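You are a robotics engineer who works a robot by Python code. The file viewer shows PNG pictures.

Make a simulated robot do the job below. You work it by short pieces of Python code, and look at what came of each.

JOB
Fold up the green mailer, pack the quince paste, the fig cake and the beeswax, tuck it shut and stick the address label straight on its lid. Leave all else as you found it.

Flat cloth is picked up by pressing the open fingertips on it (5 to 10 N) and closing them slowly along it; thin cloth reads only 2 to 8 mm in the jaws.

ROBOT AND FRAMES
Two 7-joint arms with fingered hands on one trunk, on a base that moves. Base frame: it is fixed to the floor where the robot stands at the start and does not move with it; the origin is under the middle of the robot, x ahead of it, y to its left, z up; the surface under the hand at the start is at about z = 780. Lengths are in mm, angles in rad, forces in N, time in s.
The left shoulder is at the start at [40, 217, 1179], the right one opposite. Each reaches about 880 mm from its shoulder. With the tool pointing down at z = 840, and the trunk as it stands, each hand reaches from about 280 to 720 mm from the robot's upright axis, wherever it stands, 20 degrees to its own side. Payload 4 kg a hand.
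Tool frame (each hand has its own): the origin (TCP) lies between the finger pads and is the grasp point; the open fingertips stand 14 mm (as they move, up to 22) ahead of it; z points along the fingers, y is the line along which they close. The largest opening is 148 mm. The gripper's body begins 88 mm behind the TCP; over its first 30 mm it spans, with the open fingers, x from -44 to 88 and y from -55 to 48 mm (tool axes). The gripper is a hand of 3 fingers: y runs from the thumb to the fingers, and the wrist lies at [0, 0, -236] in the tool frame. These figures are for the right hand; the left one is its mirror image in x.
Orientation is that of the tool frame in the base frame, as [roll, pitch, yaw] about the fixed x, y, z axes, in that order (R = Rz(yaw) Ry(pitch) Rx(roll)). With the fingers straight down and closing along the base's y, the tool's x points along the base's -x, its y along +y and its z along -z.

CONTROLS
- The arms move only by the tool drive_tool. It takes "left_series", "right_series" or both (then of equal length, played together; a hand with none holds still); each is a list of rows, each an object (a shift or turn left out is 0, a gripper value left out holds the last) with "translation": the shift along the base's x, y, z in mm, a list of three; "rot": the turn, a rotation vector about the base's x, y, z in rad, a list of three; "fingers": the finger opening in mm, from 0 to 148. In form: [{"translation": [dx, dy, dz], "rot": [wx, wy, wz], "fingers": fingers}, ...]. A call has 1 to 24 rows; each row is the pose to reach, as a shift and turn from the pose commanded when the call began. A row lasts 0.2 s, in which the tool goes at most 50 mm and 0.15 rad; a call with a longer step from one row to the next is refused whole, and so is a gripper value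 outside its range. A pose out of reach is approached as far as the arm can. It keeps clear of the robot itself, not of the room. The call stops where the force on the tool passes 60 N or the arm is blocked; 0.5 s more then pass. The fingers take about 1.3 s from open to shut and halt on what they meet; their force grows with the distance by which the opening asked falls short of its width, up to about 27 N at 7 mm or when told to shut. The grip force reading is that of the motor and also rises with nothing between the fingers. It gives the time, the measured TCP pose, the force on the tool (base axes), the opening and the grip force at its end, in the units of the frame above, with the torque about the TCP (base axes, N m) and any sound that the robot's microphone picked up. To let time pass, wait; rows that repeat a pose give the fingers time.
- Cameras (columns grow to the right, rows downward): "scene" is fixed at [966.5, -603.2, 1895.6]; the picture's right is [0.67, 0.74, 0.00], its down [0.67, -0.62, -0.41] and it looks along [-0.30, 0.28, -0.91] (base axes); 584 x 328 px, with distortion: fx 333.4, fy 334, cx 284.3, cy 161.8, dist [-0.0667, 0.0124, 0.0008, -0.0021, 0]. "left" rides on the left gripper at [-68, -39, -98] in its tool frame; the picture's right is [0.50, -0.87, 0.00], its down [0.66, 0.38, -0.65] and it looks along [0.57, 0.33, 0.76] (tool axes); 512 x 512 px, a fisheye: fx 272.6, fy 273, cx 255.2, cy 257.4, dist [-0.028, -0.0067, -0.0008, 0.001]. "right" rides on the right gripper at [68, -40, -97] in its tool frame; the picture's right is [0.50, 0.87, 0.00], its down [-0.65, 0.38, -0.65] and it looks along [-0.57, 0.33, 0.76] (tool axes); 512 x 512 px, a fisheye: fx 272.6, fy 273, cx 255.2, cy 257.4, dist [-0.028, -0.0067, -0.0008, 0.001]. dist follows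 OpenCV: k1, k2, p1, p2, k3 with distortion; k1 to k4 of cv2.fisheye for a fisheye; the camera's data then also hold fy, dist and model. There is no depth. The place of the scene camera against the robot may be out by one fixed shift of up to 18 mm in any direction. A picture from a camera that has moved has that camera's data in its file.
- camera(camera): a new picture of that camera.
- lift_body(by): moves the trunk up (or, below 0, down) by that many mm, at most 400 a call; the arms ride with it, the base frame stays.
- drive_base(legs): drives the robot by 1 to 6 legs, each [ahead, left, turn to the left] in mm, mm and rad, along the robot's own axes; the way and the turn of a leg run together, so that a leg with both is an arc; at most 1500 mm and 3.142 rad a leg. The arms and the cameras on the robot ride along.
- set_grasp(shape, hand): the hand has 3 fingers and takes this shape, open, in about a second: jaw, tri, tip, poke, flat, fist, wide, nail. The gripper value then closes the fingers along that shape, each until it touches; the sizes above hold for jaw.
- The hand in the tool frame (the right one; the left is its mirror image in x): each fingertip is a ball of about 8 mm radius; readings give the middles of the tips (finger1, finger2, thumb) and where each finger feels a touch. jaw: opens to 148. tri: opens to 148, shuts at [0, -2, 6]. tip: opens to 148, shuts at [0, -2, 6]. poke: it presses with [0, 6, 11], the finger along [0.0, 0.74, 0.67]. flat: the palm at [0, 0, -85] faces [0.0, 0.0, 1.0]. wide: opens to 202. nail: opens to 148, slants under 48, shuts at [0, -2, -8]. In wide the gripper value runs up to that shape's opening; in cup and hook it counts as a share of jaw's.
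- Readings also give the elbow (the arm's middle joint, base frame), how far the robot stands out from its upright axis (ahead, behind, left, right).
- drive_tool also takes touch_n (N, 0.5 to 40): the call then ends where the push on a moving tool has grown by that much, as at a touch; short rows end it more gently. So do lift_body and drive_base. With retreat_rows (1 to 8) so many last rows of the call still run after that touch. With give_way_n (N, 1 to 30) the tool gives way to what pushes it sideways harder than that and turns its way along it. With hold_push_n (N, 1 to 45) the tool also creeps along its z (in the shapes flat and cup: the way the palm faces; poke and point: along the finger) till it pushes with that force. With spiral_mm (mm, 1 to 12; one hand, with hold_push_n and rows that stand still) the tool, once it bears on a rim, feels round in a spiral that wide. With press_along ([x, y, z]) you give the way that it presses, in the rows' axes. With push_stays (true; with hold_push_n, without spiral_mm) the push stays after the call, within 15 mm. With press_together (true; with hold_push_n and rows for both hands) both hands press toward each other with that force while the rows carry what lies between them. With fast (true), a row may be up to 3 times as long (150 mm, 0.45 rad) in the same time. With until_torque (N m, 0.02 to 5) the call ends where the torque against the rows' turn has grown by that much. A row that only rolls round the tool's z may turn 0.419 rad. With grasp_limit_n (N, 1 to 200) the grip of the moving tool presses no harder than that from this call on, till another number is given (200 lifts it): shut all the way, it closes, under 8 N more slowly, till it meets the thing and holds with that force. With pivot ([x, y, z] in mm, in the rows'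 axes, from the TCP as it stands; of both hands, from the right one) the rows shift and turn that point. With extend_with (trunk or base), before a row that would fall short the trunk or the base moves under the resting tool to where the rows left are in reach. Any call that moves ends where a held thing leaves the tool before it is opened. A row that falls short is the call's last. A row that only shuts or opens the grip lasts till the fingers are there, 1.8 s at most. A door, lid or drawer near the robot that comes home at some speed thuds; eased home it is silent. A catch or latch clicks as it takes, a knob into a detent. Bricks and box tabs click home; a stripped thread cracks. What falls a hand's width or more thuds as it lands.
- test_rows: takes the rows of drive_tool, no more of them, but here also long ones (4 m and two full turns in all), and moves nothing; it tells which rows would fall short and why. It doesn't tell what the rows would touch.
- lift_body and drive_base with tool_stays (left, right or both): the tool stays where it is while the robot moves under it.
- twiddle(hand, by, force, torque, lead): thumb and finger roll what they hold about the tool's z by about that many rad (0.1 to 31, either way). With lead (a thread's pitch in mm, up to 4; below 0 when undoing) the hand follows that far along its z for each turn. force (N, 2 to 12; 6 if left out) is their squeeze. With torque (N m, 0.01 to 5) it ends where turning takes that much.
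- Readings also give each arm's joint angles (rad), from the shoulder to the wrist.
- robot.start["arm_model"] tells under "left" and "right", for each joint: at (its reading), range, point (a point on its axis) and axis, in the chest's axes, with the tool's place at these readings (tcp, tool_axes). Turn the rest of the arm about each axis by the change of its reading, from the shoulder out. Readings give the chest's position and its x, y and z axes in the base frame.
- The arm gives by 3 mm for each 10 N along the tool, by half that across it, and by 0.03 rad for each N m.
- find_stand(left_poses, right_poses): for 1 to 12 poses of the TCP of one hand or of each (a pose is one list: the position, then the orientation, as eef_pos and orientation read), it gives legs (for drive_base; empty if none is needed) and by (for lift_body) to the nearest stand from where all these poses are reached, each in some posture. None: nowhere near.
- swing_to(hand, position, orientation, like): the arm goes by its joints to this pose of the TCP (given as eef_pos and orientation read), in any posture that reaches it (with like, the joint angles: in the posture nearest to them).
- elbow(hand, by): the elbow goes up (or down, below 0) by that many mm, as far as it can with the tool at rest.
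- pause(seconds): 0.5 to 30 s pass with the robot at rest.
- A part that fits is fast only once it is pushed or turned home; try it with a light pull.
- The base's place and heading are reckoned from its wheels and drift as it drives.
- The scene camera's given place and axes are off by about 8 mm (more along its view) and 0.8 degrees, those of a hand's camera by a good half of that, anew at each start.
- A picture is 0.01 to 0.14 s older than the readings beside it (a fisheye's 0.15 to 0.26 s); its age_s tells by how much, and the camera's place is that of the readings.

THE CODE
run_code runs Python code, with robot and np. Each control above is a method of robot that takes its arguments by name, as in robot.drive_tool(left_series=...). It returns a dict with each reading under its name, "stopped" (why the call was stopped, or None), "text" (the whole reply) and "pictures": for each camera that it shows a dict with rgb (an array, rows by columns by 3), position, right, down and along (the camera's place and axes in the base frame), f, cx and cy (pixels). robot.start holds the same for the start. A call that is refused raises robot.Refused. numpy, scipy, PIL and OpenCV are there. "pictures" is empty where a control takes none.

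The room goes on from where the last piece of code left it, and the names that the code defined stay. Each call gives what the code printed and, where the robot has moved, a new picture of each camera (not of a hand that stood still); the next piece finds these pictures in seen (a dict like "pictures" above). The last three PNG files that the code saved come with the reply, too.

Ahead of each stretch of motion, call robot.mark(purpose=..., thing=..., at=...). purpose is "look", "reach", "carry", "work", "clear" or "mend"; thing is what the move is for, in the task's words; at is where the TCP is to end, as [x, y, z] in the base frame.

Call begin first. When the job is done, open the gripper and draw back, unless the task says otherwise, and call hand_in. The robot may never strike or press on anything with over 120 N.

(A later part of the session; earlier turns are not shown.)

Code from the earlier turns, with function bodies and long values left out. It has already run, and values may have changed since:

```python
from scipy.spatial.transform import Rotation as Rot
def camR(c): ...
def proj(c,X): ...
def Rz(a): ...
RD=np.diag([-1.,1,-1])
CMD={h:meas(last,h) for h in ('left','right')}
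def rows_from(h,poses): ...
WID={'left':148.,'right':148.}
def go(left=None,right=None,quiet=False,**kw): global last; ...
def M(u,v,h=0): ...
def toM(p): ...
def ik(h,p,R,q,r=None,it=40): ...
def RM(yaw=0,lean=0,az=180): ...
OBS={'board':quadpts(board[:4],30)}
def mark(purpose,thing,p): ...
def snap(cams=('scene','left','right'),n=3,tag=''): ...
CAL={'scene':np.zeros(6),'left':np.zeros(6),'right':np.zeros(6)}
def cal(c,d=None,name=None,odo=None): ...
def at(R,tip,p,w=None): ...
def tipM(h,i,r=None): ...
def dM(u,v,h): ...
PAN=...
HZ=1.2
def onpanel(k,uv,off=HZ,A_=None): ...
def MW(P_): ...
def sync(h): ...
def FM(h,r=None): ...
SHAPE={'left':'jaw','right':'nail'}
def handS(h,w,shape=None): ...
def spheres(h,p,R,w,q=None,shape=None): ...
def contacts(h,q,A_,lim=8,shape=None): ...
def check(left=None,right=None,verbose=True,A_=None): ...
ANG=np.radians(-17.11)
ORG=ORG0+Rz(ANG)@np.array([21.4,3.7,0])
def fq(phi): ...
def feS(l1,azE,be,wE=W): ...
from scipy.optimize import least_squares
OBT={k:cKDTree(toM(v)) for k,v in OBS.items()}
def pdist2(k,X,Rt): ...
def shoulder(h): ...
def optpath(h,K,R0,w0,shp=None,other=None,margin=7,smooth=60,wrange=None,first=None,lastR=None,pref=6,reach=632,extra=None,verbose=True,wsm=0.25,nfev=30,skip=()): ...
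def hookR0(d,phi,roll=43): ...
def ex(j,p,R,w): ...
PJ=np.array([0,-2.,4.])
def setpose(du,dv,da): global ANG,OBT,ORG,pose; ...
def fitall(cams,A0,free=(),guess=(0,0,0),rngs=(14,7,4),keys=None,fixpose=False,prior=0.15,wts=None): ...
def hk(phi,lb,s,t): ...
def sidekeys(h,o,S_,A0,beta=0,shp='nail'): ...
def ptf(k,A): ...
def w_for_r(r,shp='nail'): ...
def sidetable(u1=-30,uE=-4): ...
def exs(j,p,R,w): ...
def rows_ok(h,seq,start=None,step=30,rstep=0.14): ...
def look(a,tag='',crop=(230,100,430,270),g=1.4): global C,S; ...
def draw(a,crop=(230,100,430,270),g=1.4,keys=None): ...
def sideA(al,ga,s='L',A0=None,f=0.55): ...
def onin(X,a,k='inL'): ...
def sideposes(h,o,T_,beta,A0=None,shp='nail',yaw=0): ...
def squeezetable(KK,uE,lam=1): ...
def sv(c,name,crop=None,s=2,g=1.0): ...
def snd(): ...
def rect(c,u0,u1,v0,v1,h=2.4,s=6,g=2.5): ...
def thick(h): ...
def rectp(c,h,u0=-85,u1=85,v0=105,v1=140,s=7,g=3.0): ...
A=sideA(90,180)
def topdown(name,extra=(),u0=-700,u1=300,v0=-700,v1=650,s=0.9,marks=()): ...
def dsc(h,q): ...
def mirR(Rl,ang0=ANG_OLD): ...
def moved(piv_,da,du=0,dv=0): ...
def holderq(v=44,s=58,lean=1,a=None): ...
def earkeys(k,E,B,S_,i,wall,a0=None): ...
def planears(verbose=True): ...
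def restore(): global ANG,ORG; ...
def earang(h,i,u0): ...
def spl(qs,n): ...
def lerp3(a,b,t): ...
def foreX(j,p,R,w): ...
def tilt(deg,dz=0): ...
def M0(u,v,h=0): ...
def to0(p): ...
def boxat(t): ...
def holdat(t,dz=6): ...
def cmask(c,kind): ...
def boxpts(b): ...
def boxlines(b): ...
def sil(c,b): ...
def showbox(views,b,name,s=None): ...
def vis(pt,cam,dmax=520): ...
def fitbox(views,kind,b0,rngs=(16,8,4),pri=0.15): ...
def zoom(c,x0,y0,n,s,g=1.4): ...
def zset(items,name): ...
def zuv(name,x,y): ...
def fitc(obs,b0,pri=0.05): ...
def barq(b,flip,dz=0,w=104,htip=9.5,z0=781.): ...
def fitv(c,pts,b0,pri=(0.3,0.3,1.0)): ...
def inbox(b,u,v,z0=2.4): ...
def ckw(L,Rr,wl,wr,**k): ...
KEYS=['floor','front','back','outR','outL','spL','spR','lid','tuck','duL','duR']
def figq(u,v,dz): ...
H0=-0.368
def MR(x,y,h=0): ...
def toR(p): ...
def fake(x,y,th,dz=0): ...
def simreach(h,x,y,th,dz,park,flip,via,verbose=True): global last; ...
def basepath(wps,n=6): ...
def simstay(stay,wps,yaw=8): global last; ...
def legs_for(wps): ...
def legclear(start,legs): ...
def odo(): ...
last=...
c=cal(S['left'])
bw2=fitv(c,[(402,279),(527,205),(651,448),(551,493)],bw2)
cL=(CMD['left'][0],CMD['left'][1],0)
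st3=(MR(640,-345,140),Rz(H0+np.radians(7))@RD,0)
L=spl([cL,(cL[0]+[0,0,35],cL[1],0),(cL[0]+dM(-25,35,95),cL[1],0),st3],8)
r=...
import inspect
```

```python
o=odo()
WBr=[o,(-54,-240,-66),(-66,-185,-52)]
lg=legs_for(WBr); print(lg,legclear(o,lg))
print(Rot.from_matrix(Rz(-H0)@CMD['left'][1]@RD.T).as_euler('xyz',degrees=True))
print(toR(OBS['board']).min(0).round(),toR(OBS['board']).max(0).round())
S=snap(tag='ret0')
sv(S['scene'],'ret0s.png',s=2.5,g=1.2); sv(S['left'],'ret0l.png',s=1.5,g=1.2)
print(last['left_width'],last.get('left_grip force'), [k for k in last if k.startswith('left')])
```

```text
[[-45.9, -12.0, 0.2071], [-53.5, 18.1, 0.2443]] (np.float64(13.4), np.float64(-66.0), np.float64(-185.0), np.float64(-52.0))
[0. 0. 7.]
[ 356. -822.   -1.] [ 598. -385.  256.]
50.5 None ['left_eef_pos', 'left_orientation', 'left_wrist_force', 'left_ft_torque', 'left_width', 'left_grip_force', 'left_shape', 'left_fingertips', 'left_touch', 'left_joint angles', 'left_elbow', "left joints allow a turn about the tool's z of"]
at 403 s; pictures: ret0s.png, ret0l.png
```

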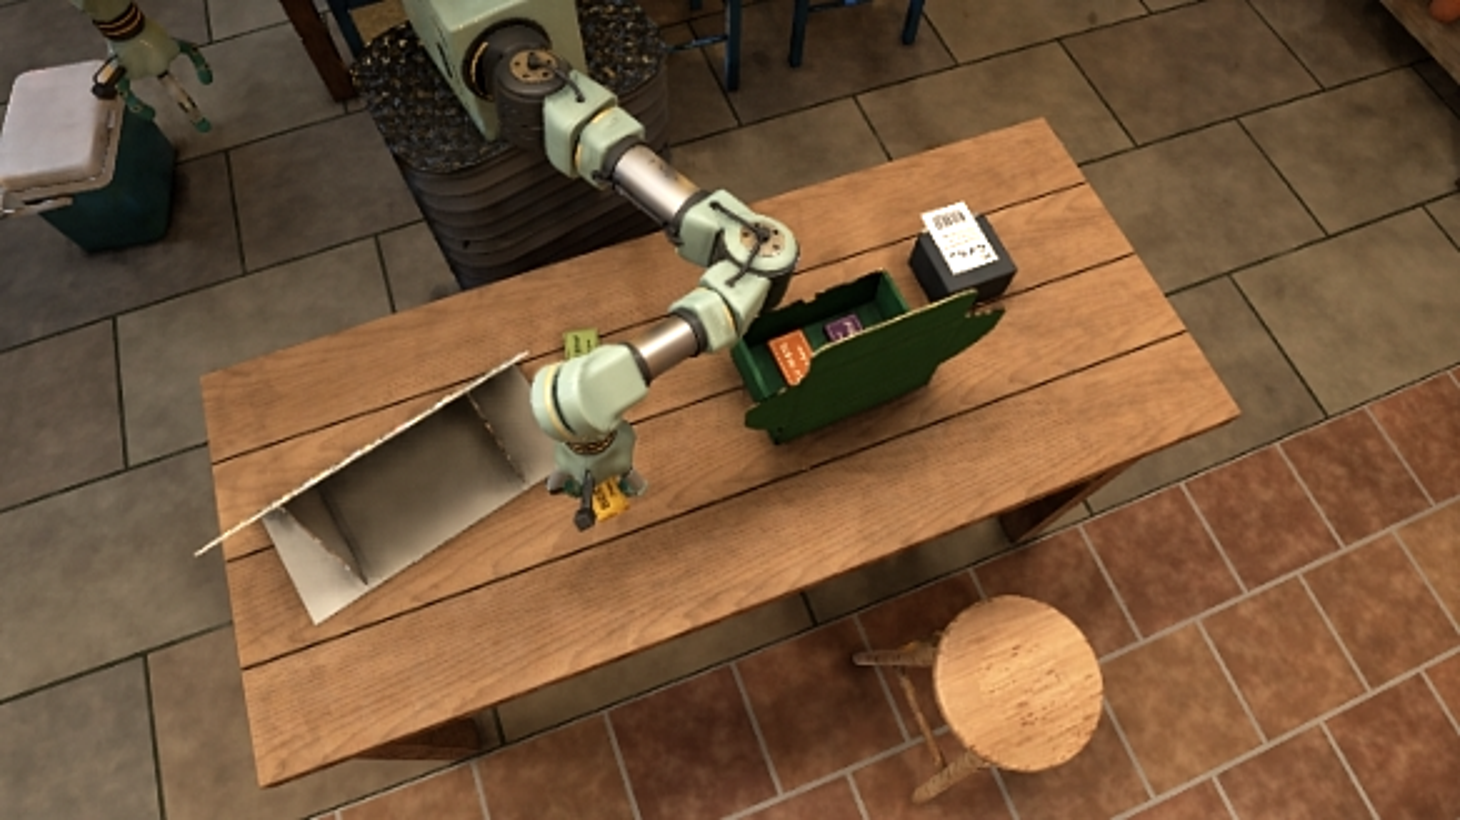

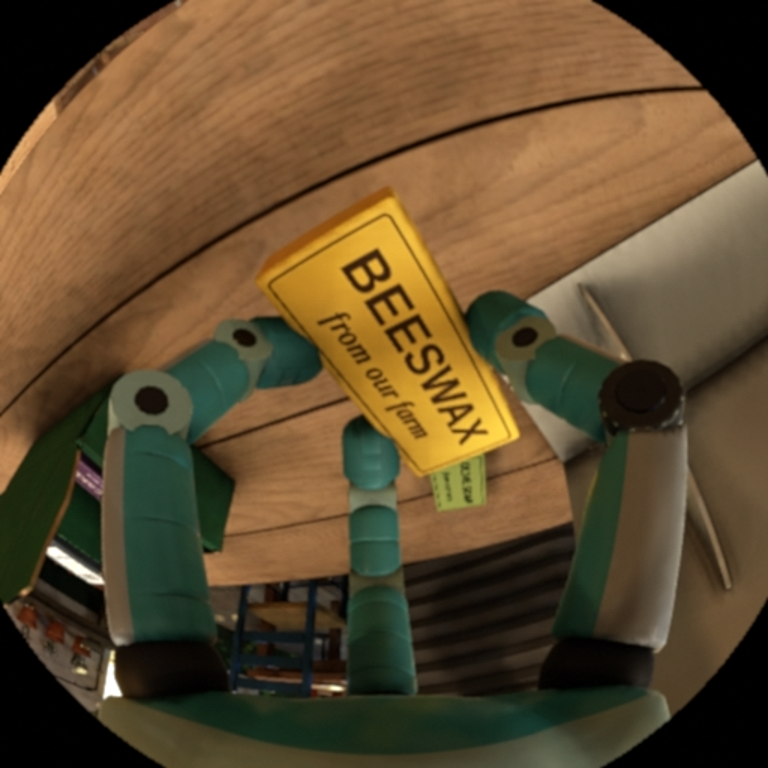

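```python
mark('carry','beeswax',MR(455,-15,140))
last=robot.drive_base(legs=lg,tool_stays='left'); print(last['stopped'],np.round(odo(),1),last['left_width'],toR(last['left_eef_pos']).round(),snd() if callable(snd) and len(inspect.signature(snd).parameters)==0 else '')
sync('left'); sync('right')
Rl=Rz(ANG)@RD
print(Rot.from_matrix(Rz(-H0)@CMD['left'][1]@RD.T).as_euler('xyz',degrees=True))
sq=spl([(CMD['left'][0],CMD['left'][1],0),(MR(510,-180,145),Rz(H0+np.radians(3))@RD,0),(MR(455,-15,140),Rz(H0+np.radians(0))@RD,0)],None)
check(left=sq,A_=A)
print(robot.test_rows(left_series=rows_from('left',sq))['text'][:400])
```

```text
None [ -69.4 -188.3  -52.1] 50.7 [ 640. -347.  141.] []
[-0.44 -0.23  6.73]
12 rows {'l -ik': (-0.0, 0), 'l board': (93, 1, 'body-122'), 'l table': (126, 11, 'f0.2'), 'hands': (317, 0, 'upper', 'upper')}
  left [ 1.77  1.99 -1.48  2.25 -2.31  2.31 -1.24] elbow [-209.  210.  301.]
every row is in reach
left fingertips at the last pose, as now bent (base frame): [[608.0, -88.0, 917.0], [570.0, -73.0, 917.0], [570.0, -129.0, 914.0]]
at 408 s; pictures: scene, right
```

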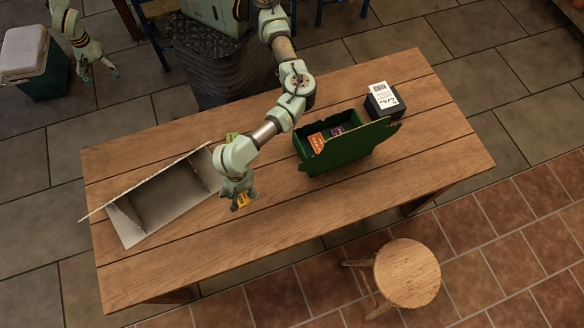

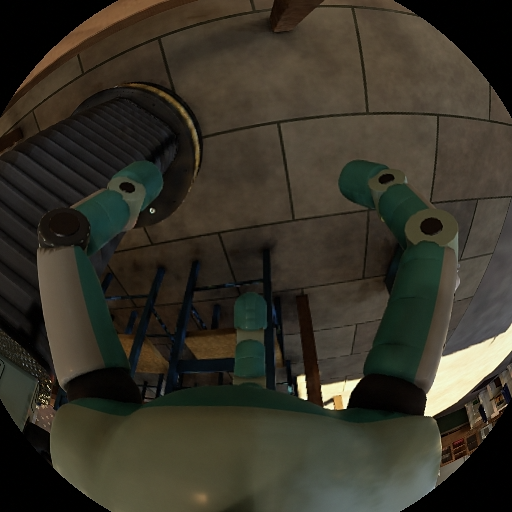

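```python
r=go(left=sq)
o=odo()
WAr=[o,(-74,-100,-28),(-54,-22,-6),(-12,12,0)]
lg=legs_for(WAr); print(lg,legclear(o,lg))
# right hand's sweep against the card stand and the left hand
pr=(Rz(-np.radians(o[2]))@(toR(CMD['right'][0])-[o[0],o[1],0])); Rr=Rz(-np.radians(o[2]))@Rz(-H0)@CMD['right'][1]
print(pr.round())
x,y,th=o[0],o[1],np.radians(o[2]); SL=spheres('left',*CMD['left'],50)
for a,l,d in lg:
    for k in range(10):
        v=Rz(th+d/20)@np.array([a,l,0])/10; x+=v[0]; y+=v[1]; th+=d/10
        p=MR(*(Rz(th)@pr+[x,y,0])); R=Rz(H0)@Rz(th)@Rr; Sx=spheres('right',p,R,96)
        db=(np.linalg.norm(Sx[:,None,:3]-OBS['board'][None],axis=2).min(1)-Sx[:,3]).min()
        dl=(np.linalg.norm(Sx[:,None,:3]-SL[None,:,:3],axis=2)-Sx[:,None,3]-SL[None,:,3]).min()
        if k%2: print(round(np.degrees(th)),toR(p).round(),round(db),round(dl))
```

```text
t 410.9 stopped: None
  left [583.1, -96.1, 920.3] [3.139, 0.001, 2.773] F [0.0, 0.0, -1.6] T [-0.02, -0.01, 0.01] w 49.6 g 11.2
  | left_touch: [[-20.5, 10.8, 3.5], [19.1, 11.5, 4.7], [0.0, -31.1, 6.1]]
  | left joints allow a turn about the tool's z of: [1.92, -4.538]
  | stops so far: 2
[[-60.9, 65.1, 0.4213], [-3.7, 80.9, 0.384], [40.2, 36.2, 0.1047]] (np.float64(10.5), np.float64(-12.0), np.float64(12.0), np.float64(0.0))
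[ 462. -221.  176.]
-47 [  84. -660.  176.] 321 622
-42 [ 125. -628.  176.] 281 573
-38 [ 163. -592.  176.] 244 523
-33 [ 198. -553.  176.] 204 473
-28 [ 230. -512.  176.] 168 422
-24 [ 267. -472.  176.] 128 371
-19 [ 301. -430.  176.] 92 319
-15 [ 332. -385.  176.] 56 266
-10 [ 359. -339.  176.] 42 212
-6 [ 382. -290.  176.] 73 157
-5 [ 396. -274.  176.] 85 138
-4 [ 410. -258.  176.] 98 118
-2 [ 424. -242.  176.] 114 98
-1 [ 437. -225.  176.] 131 79
0 [ 450. -209.  176.] 147 60
at 411 s; pictures: scene, left
```

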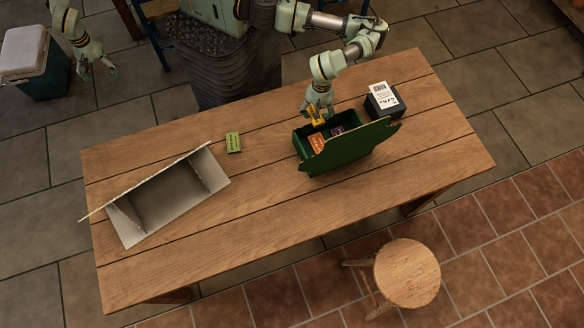

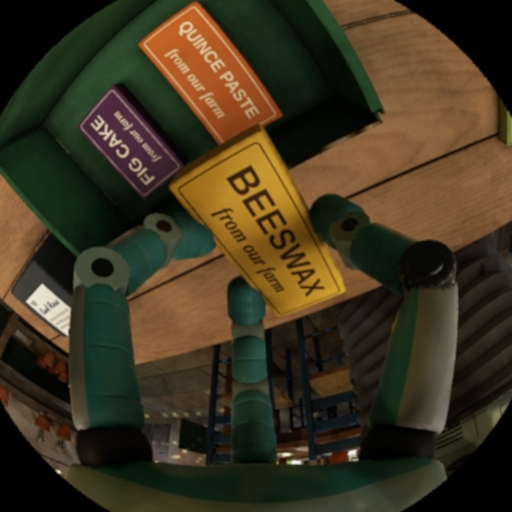

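```python
S=snap(tag='ret1'); C=[cal(S[k]) for k in('scene','left')]
x=fitall(C[1:],A,keys=KEYS,rngs=(20,10,5))
x=fitall(C[:1],A,keys=KEYS,rngs=(20,10,5))
WAr=[o,(-74,-100,-28),(-54,-24,-6),(-14,8,0)]
lg=legs_for(WAr); print(lg,legclear(o,lg))
mark('carry','beeswax',CMD['left'][0])
last=robot.drive_base(legs=lg,tool_stays='left'); print(last['stopped'],np.round(odo(),1),last['left_width'],toR(last['left_eef_pos']).round(),toR(last['right_eef_pos']).round(),snd())
sync('left'); sync('right')
look(A,'ret2')
x=fitall(C[1:],A,keys=KEYS,rngs=(20,10,5))
x=fitall(C[:1],A,keys=KEYS,rngs=(20,10,5))
```

```text
shift [14.94  3.    3.67] {} med 0.95 {'l:floor': 3, 'l:front': 3, 'l:outR': 8, 'l:outL': 12, 'l:spL': 10, 'l:spR': 7}
shift [ 0.1  -1.06 -0.08] {} med 0.86 {'s:floor': 50, 's:front': 34, 's:back': 44, 's:outR': 27, 's:outL': 21, 's:spL': 10, 's:spR': 1, 's:lid': 12, 's:tuck': 32, 's:duL': 22, 's:duR': 15}
[[-60.9, 65.1, 0.4213], [-3.1, 79.0, 0.384], [38.3, 34.1, 0.1047]] (np.float64(10.5), np.float64(-14.0), np.float64(8.0), np.float64(0.0))
None [-18.9   7.3  -0.9] 49.5 [453. -22. 139.] [ 443. -219.  175.] []
shift [-3.18 -6.08  1.81] {} med 1.15 {'l:front': 2, 'l:outR': 9, 'l:outL': 9, 'l:spL': 10, 'l:spR': 9, 'r:floor': 12, 'r:front': 23, 'r:outR': 11}
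shift [-0.15 -1.36 -0.18] {} med 0.84 {'s:floor': 51, 's:front': 34, 's:back': 45, 's:outR': 27, 's:outL': 20, 's:spL': 10, 's:spR': 1, 's:lid': 12, 's:tuck': 32, 's:duL': 22, 's:duR': 14}
at 420 s; pictures: scene, right, left, b.png, c.png, a.png
```

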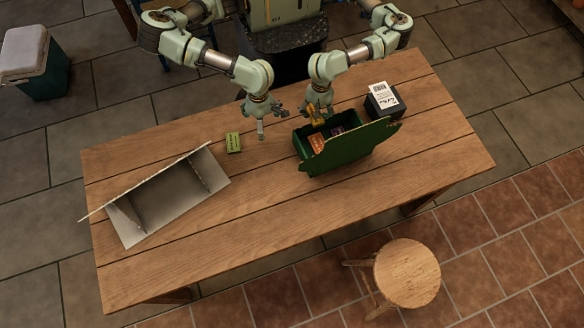

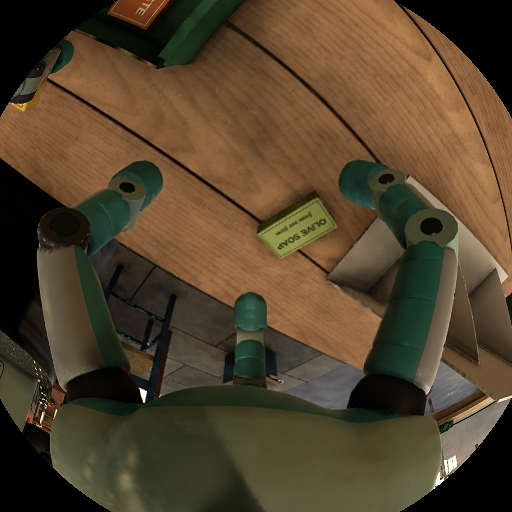

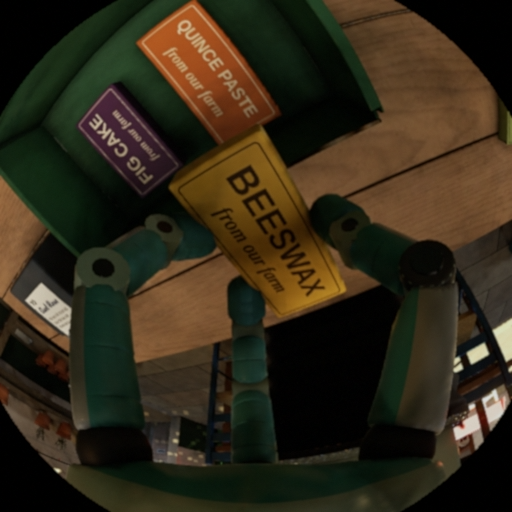

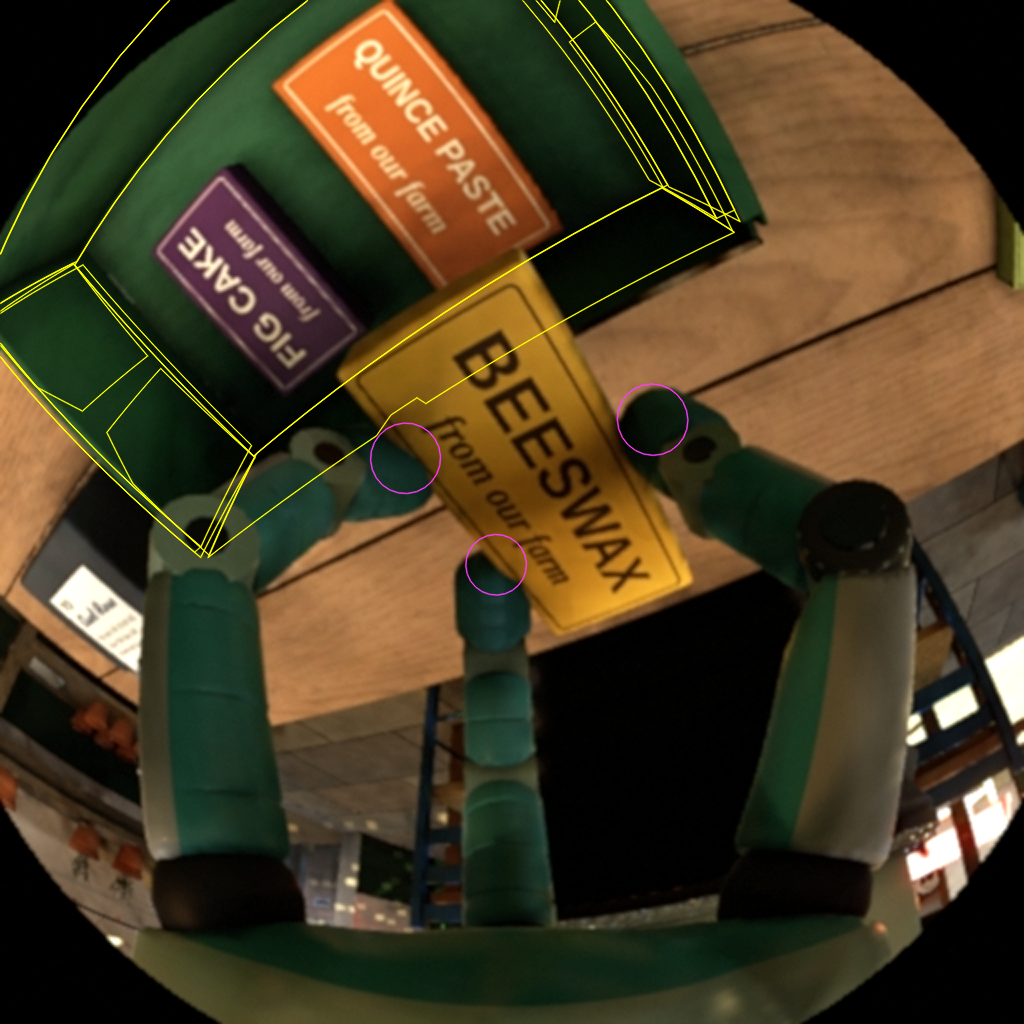

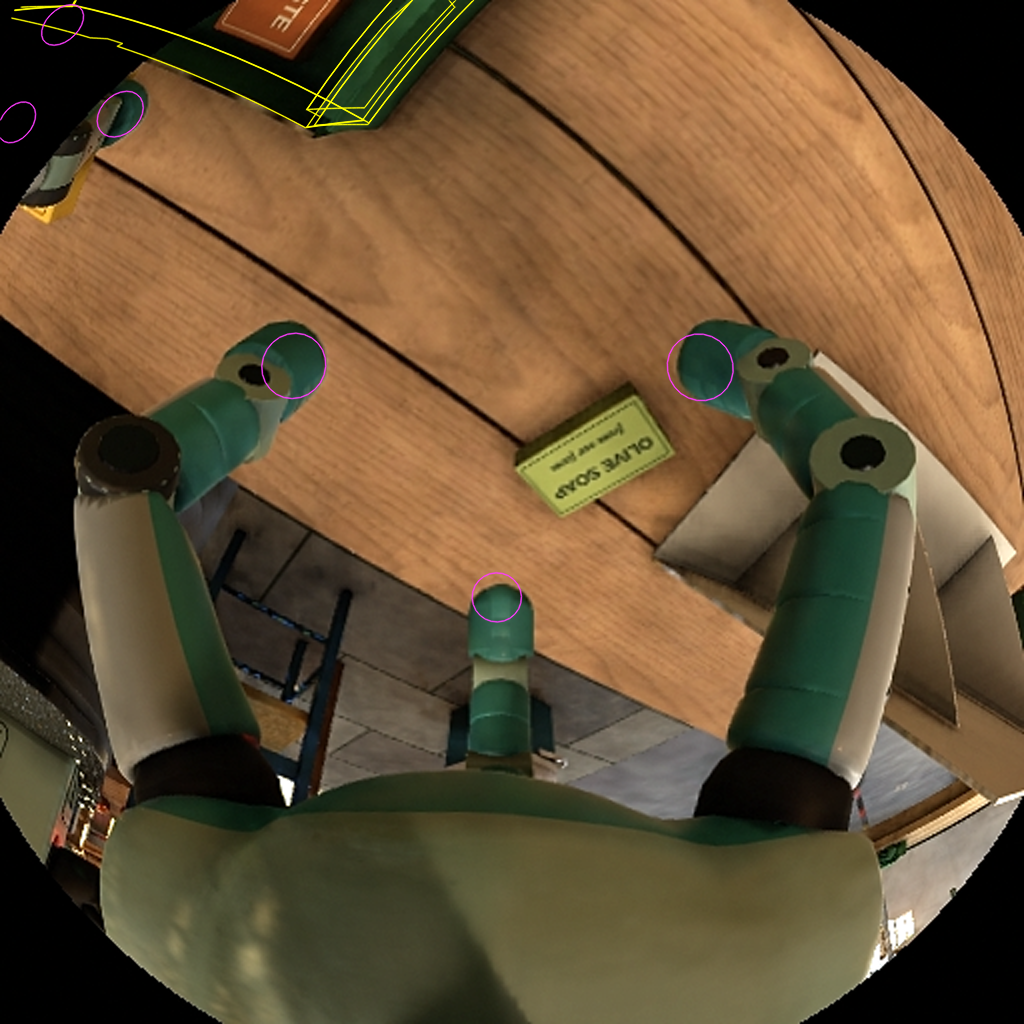

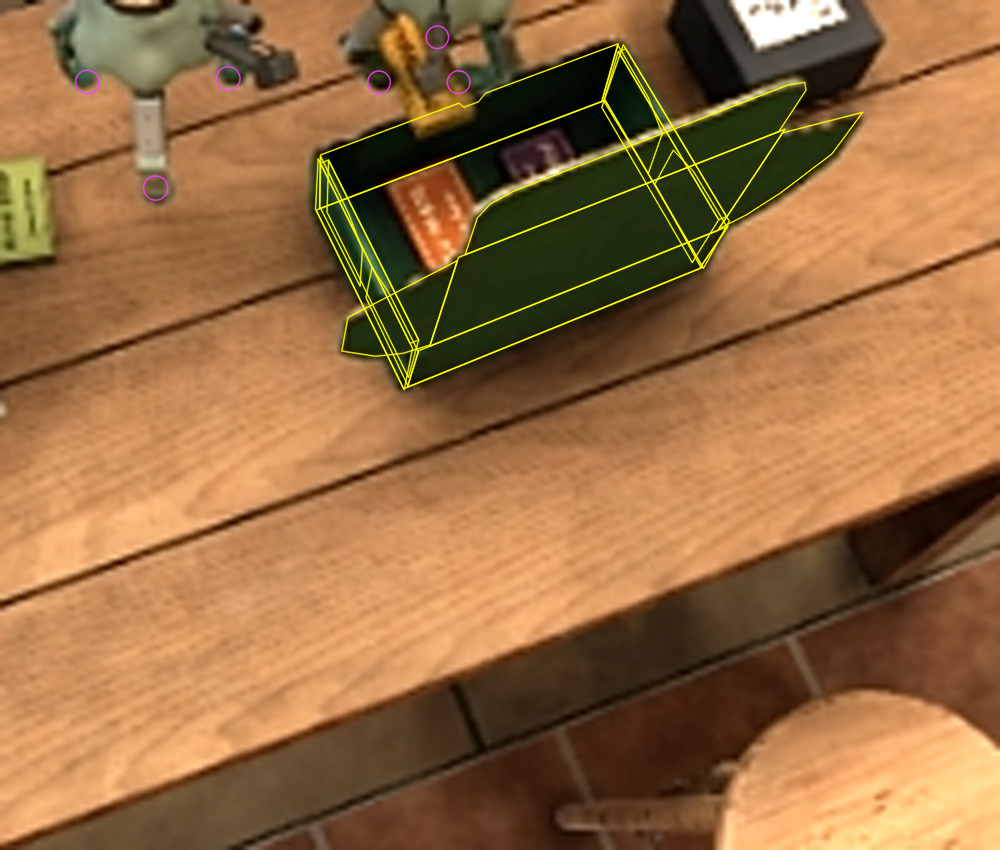

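```python
ORG_pre,ANG_pre=ORG.copy(),ANG
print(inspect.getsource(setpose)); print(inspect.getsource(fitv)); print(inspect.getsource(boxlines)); print(KEYS)
x=fitall(C[1:],A,keys=KEYS,guess=(-3,-7,1),rngs=(12,8,5,4),prior=0.02)
x=fitall(C[1:2],A,keys=KEYS,guess=(-3,-7,1),rngs=(12,8,5,4),prior=0.02)
x=fitall(C[2:],A,keys=KEYS,guess=(-3,-7,1),rngs=(12,8,5,4),prior=0.02)
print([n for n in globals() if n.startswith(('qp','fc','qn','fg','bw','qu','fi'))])
sv(C[1],'ret2l.png',crop=(0,0,420,320),s=3,g=3)
```

```text
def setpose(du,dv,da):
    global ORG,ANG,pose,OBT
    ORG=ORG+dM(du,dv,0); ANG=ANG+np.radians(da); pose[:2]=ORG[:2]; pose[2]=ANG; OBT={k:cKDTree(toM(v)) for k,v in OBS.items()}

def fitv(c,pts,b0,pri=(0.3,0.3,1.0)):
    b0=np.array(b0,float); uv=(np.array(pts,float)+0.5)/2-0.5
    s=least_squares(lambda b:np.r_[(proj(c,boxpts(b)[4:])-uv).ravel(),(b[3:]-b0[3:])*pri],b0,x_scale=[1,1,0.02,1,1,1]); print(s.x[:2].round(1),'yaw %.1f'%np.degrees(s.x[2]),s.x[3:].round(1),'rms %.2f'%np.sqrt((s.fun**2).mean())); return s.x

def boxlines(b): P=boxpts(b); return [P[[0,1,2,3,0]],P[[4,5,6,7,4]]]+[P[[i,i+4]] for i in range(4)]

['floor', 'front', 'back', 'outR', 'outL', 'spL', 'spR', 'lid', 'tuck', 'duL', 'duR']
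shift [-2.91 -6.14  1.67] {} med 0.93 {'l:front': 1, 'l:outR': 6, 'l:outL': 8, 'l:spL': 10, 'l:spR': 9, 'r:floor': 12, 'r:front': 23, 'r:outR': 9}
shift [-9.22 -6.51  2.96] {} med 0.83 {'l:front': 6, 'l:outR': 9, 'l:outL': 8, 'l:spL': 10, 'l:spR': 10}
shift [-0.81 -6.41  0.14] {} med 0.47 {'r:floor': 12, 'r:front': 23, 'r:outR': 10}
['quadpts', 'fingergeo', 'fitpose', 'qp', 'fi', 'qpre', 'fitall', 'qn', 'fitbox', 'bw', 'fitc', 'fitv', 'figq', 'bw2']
at 420 s; pictures: ret2l.png
```

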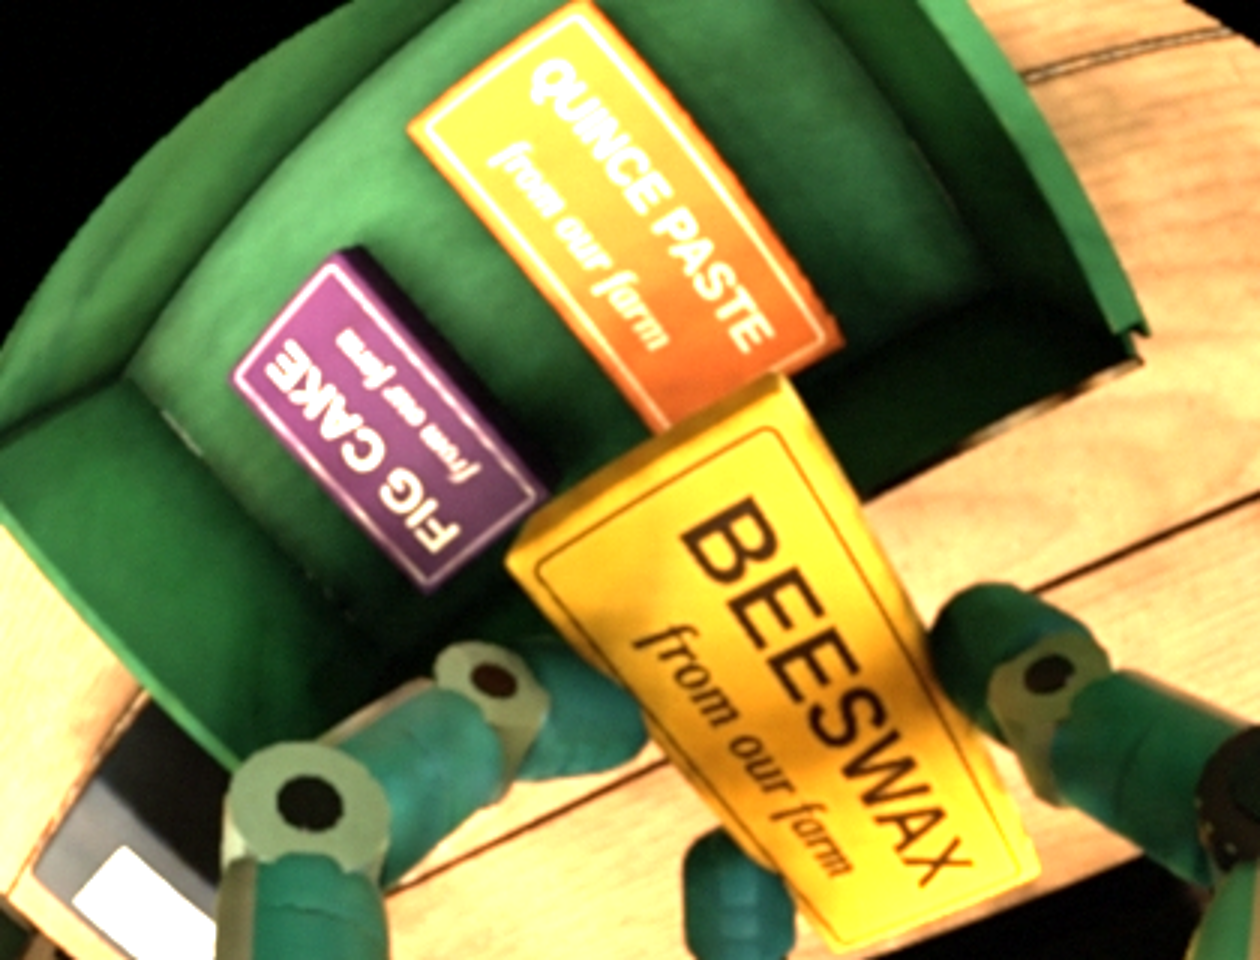

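```python
cl=C[1]
def backz(c,px,z):
    s=least_squares(lambda xy:(proj(c,np.array([[xy[0],xy[1],z]]))[0]-px),M(0,0)[:2]); return np.r_[s.x,z]
f3=lambda p:(np.array(p,float)+0.5)/3-0.5
for nm,pts,h in (('quince',[(408,128),(583,-3),(845,343)],20.3),('fig',[(230,380),(338,254),(551,496),(428,594)],16.6),('corner top R',[(1141,362)],79),('floor corner BL',[(128,378)],2.4)):
    P=np.array([toM(backz(cl,f3(p),781+h)) for p in pts]); print(nm,P[:,:2].round(1).tolist(), np.linalg.norm(np.diff(P,axis=0),axis=1).round(1))
zt=toM(CMD['left'][0])[2]+10.2+6-15.1
ztop=toM(CMD['left'][0])[2]-16.2+15.1
P=np.array([toM(backz(cl,f3(p),781+ztop)) for p in [(505,567),(792,402),(1040,880),(835,950)]]); print(P.round(1),toM(CMD['left'][0]).round(1),np.linalg.norm(P-np.roll(P,-1,0),axis=1).round(1),P.mean(0).round(1))
print(np.degrees(np.arctan2(*(Rz(-ANG)@CMD['left'][1])[[0,1],1][::-1])))
```

```text
quince [[49.3, -23.2], [48.7, -79.0], [-71.8, -76.9]] [ 55.8 120.5]
fig [[36.5, 70.9], [36.6, 16.4], [-63.2, 15.9], [-63.2, 70.6]] [54.5 99.8 54.6]
corner top R [[-90.2, -130.1]] []
floor corner BL [[77.5, 113.2]] []
[[ -46.1  -26.2  137.9]
 [ -49.3  -70.   137.9]
 [-147.8  -63.4  137.9]
 [-143.5  -20.8  137.9]] [-92.3 -38.2 139. ] [44.  98.7 42.8 97.5] [-96.7 -45.1 137.9]
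86.77200260145533
at 420 s; pictures: none, as the robot has not moved
```

```python
DRIFT=dM(-1.3,-4.7,0)
pq=M(-11.3,-50.5); 
CAL_scene0=CAL['scene'].copy()
CAL['scene']=CAL['scene'].copy(); CAL['scene'][:3]+=camR(S['scene'])@DRIFT
for k in OBS: OBS[k]=OBS[k]+DRIFT
setpose(-1.5,-6,0)
C=[cal(S[k]) for k in('scene','left','right')]
x=fitall(C[:1],A,keys=KEYS,rngs=(8,5))
print(toM(pq).round(1))
Rb=RM(-1)
tgt=M(-13,toM(pq)[1]+8,20.3+15)
sq=spl([(CMD['left'][0],CMD['left'][1],0),(tgt+dM(-14,0,98),Rb,0),(tgt+dM(-2,0,55),Rb,0),(tgt+dM(0,0,9),Rb,0)],8)
for q in sq: print(toM(q[0]).round(),contacts('left',(q[0],q[1],50),A,14))
print(contacts('left',(tgt,Rb,70),A,20))
check(left=[(q[0],q[1],50) for q in sq],A_=A)
```

```text
shift [ 0.13 -0.01 -0.09] {} med 0.81 {'s:floor': 51, 's:front': 34, 's:back': 44, 's:outR': 27, 's:outL': 20, 's:spL': 10, 's:spR': 1, 's:lid': 12, 's:tuck': 33, 's:duL': 22, 's:duR': 16}
[ -9.8 -44.5   0. ]
[-68. -34. 142.] []
[-47. -35. 142.] []
[-31. -36. 137.] []
[-21. -37. 123.] []
[-16. -37. 103.] ['lid~cam 13']
[-14. -36.  83.] ['lid~cam 10']
[-14. -36.  63.] ['lid~cam 8']
[-13. -36.  44.] ['lid~cam 7']
['floor~f0.2 19', 'front~f1.0 13', 'lid~cam 6', 'spR~f2.0 19', 'inR~f2.0 18']
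8 rows {'l -ik': (-0.0, 0), 'l table': (30, 7, 'f0.2'), 'hands': (66, 7, 'body-236', 'cam'), 'l lid': (7, 7, 'cam')}
  left [ 1.52  0.08 -1.65  1.22 -2.14  1.78 -0.95] elbow [-142.  210.  306.]
at 420 s; pictures: none, as the robot has not moved
```

```python
tgt=M(-15,toM(pq)[1]+8,20.3+15)
sq=spl([(CMD['left'][0],CMD['left'][1],0),(tgt+dM(-12,0,98),Rb,0),(tgt+dM(-2,0,55),Rb,0),(tgt+dM(0,0,9),Rb,0)],8)
mark('carry','beeswax',tgt)
r=go(left=sq)
r=go(left=[(tgt+dM(0,0,z),Rb,0) for z in(6,3,1,-1,-3,-5)],touch_n=1.5)
print(toM(r['left_eef_pos']).round(1))
S=snap(tag='bwset'); sv(S['left'],'bwset.png',s=2,g=1.6)
```

```text
t 422.6 stopped: None
  left [651.1, -127.9, 824.2] [3.14, 0.007, 2.795] F [1.1, -0.4, -1.4] T [0.04, 0.03, 0.0] w 50.2 g 10.8
  | left_touch: [[-20.2, 10.7, 5.1], [19.5, 11.8, 4.9], [0.3, -30.9, 5.6]]
  | left joints allow a turn about the tool's z of: [2.094, -4.189]
  | stops so far: 2
t 424.0 stopped: stopped in row 5 (left hand): the force on the tool changed by as much as was asked; the commanded pose now lies on the row's line, as far along as the tool got
  left [650.1, -128.8, 817.3] [3.14, 0.005, 2.796] F [0.4, -0.3, -0.2] T [-0.01, -0.02, -0.01] w 50.3 g 11.5
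  | left_touch: [[-19.8, 11.1, 5.8], [19.1, 11.3, 3.2], [0.4, -30.7, 6.2]]
  | left joints allow a turn about the tool's z of: [2.094, -4.189]
  | stops so far: 2
  | stopped in row 5 (left hand): the force on the tool changed by as much as was asked; the commanded pose now lies on the row's line, as far along as the tool got
[-15.3 -34.3  36.3]
at 424 s; pictures: scene, left, bwset.png
```

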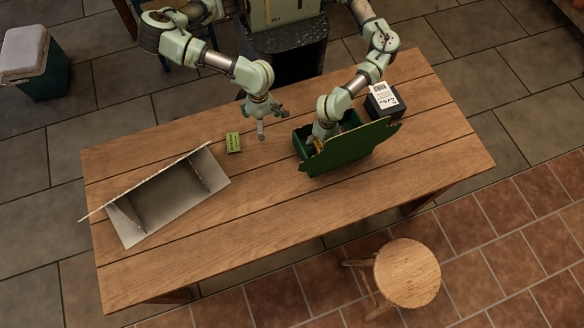

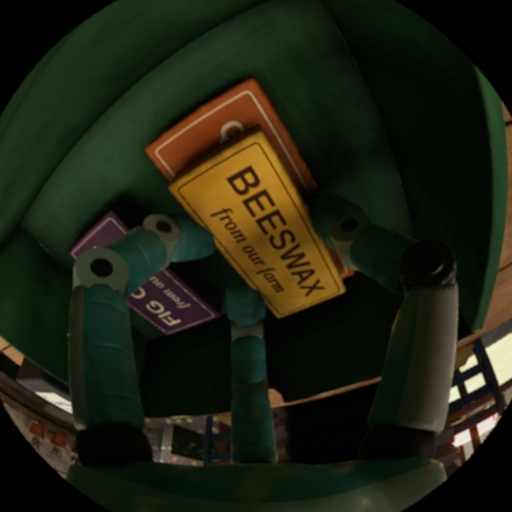

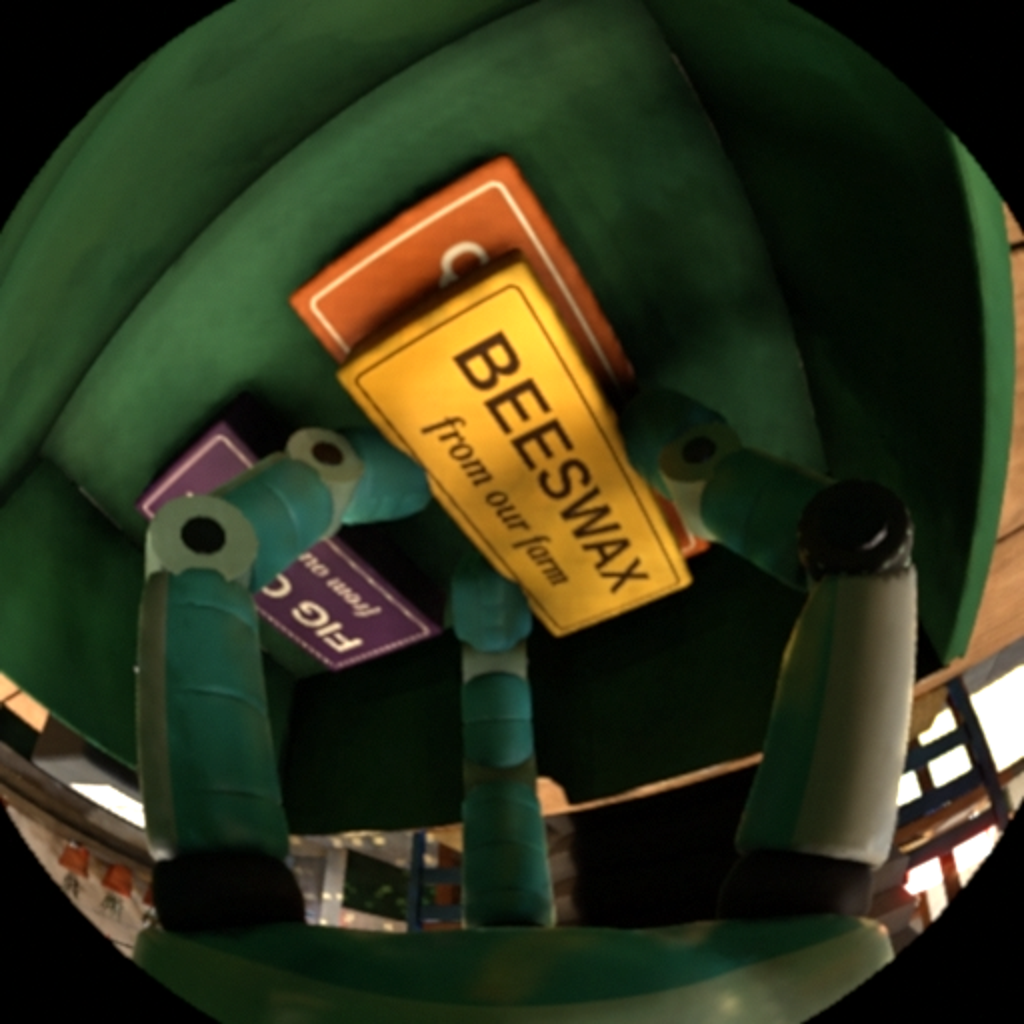

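```python
Sx,nm=handS('left',3,'jaw')
for a,b in zip(Sx,nm):
    if not b.startswith('f1'): print(b,a.round(0),end=' | ')
print(); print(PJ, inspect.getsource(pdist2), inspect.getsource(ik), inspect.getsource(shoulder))
print(toM(OBS['disp']).min(0).round(),toM(OBS['disp']).max(0).round(), toM(shoulder('left')).round() if np.abs(shoulder('left')).max()>900 else shoulder('left').round(), shoulder('right').round())
print(A)
```

```text
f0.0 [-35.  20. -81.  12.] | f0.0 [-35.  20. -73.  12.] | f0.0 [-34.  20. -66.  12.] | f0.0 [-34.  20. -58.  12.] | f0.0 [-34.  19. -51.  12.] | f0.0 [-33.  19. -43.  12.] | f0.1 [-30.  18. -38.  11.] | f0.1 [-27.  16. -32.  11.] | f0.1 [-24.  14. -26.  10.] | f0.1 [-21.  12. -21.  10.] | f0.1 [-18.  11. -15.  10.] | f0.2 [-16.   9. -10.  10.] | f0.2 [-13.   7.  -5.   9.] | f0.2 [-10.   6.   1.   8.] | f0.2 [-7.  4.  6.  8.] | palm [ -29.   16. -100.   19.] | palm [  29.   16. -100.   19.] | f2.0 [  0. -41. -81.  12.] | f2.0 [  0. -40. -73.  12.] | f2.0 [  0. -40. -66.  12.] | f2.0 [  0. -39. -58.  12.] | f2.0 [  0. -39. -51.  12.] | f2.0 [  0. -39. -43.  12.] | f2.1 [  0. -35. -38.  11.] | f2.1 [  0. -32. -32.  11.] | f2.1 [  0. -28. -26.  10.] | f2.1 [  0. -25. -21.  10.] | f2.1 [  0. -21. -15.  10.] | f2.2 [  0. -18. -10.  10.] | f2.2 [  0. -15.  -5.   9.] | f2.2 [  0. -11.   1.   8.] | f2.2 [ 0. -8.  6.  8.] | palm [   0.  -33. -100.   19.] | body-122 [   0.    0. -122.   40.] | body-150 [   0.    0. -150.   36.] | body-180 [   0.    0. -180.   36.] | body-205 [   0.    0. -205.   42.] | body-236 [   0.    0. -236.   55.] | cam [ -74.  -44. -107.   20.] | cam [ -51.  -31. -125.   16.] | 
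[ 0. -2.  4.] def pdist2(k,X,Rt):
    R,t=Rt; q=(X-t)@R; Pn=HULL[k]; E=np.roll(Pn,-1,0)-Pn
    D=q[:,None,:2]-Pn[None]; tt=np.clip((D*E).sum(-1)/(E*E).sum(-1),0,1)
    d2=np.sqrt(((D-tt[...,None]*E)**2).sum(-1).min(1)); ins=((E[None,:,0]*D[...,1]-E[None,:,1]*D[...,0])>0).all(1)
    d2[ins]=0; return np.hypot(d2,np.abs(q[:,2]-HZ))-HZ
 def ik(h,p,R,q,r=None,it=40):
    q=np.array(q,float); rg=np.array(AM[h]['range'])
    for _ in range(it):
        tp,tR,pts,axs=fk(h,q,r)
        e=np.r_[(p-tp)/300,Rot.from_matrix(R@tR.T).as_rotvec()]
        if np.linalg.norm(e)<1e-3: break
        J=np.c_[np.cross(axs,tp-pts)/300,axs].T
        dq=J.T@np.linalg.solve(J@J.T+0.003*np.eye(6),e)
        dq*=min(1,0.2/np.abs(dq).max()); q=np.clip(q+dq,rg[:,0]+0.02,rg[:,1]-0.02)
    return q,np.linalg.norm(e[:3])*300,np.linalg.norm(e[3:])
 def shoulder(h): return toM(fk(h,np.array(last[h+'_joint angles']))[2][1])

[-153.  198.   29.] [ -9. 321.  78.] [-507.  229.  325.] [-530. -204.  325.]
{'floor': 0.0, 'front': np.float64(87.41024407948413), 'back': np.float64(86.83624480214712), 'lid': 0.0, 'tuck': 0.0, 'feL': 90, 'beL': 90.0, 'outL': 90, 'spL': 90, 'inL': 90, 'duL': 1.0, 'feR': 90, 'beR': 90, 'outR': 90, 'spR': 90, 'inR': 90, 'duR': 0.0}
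at 424 s; pictures: none, as the robot has not moved
```

```python
def Aof(**k):
    a=dict(A); 
    if 'du' in k: f=k.pop('du'); k['duL']=f; k['duR']=f
    a.update(k); return a
def pinchq(k,uv,out,beta_dir,gam,thumb_in,a,w=0,back=0,tp=None):
    """jaw pinch on panel k at flat uv; wrist lies along in-plane direction beta_dir (flat, deg), tilted gam toward the inner side"""
    R,t=ptf(k,a); p=onpanel(k,uv,HZ,a); n=R[:,2]; e=R@np.array([np.cos(np.radians(beta_dir)),np.sin(np.radians(beta_dir)),0])
    g=np.radians(gam); wd=np.cos(g)*e+np.sin(g)*n; z=-wd; y=n-(n@z)*z; y/=np.linalg.norm(y); y*=-1 if thumb_in else 1
    Rt=Rz(ANG)@np.c_[np.cross(y,z),y,z]; q=at(Rt,PJ if tp is None else tp,MW(p),w); return (q[0]-back*Rt[:,2],Rt,w)
def clr(h,q,a,own=None):
    Sx=spheres(h,q[0],q[1],max(q[2],2.4),shape='jaw'); nm=np.array(handS(h,40,'jaw')[1]); X=toM(Sx[:,:3]); o=[]
    for k in PAN:
        d=pdist2(k,X,ptf(k,a))-Sx[:,3]
        if k==own: d=np.where([s.endswith('.2') for s in nm],99,d+5)
        j=d.argmin(); o.append((round(d[j]),k,nm[j]))
    for k in OBT:
        d=OBT[k].query(X)[0]-Sx[:,3]; j=d.argmin(); o.append((round(d[j]),k,nm[j]))
    d=X[:,2]-Sx[:,3]; j=d.argmin(); o.append((round(d[j]),'table',nm[j]))
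    return sorted(o)[:3]
res=[]
for tk in(45,58):
  for al in(42,):
    a=Aof(du=94,lid=93.2-al,tuck=tk)
    for th in(True,False):
        best=[]
        for (s_,d_,bs) in((100,59,(40,50,60)),(116,59,(30,40,50,60,70,80,90,100)),(123,48,(60,70,80,90,100)),(130,30,(70,90,110))):
            for b in bs:
                gam=-26 if th else -14
                q=pinchq('duL',(159.5+s_,114.5+d_),0,90-b,gam,th,a); c=clr('left',q,a,'duL'); best.append((c[0][0],s_,d_,b,c))
        best.sort(key=lambda x:-x[0])
        print('tuck',tk,'thumb_in',th)
        for b in best[:4]: print('  ',b[1:4],[(int(x),y,str(z)) for x,y,z in b[4]])
```

```text
tuck 45 thumb_in True
   (123, 48, 60) [(10, 'duL', 'f2.1'), (16, 'outL', 'f1.0'), (16, 'spL', 'f1.0')]
   (123, 48, 70) [(10, 'duL', 'f2.1'), (14, 'tuck', 'f2.0'), (21, 'outL', 'f1.1')]
   (116, 59, 70) [(8, 'duL', 'f2.1'), (9, 'outL', 'f1.1'), (9, 'spL', 'f1.1')]
   (116, 59, 80) [(7, 'duL', 'f2.1'), (13, 'outL', 'f1.1'), (13, 'spL', 'f1.1')]
tuck 45 thumb_in False
   (116, 59, 60) [(5, 'front', 'f0.1'), (6, 'duL', 'f1.1'), (6, 'tuck', 'f1.0')]
   (116, 59, 50) [(-5, 'front', 'f0.1'), (8, 'duL', 'f1.1'), (11, 'inL', 'f0.1')]
   (116, 59, 70) [(-6, 'tuck', 'f1.0'), (4, 'duL', 'f1.1'), (13, 'front', 'f0.1')]
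   (123, 48, 60) [(-6, 'tuck', 'f1.0'), (3, 'duL', 'f0.1'), (15, 'front', 'f0.0')]
tuck 58 thumb_in True
   (123, 48, 60) [(10, 'duL', 'f2.1'), (12, 'tuck', 'f2.0'), (16, 'outL', 'f1.0')]
   (116, 59, 70) [(8, 'duL', 'f2.1'), (9, 'outL', 'f1.1'), (9, 'spL', 'f1.1')]
   (116, 59, 60) [(5, 'outL', 'f1.1'), (5, 'spL', 'f1.1'), (7, 'duL', 'f2.1')]
   (116, 59, 50) [(2, 'outL', 'f1.1'), (2, 'spL', 'f1.1'), (6, 'duL', 'f2.1')]
tuck 58 thumb_in False
   (116, 59, 50) [(-5, 'front', 'f0.1'), (3, 'tuck', 'f1.0'), (8, 'duL', 'f1.1')]
   (116, 59, 60) [(-8, 'tuck', 'f1.0'), (5, 'front', 'f0.1'), (6, 'duL', 'f1.1')]
   (130, 30, 90) [(-9, 'tuck', 'f1.1'), (-4, 'lid', 'f1.1'), (2, 'duL', 'f1.1')]
   (100, 59, 60) [(-10, 'front', 'f0.0'), (0, 'tuck', 'f1.0'), (1, 'duL', 'f1.1')]
at 424 s; pictures: none, as the robot has not moved
```

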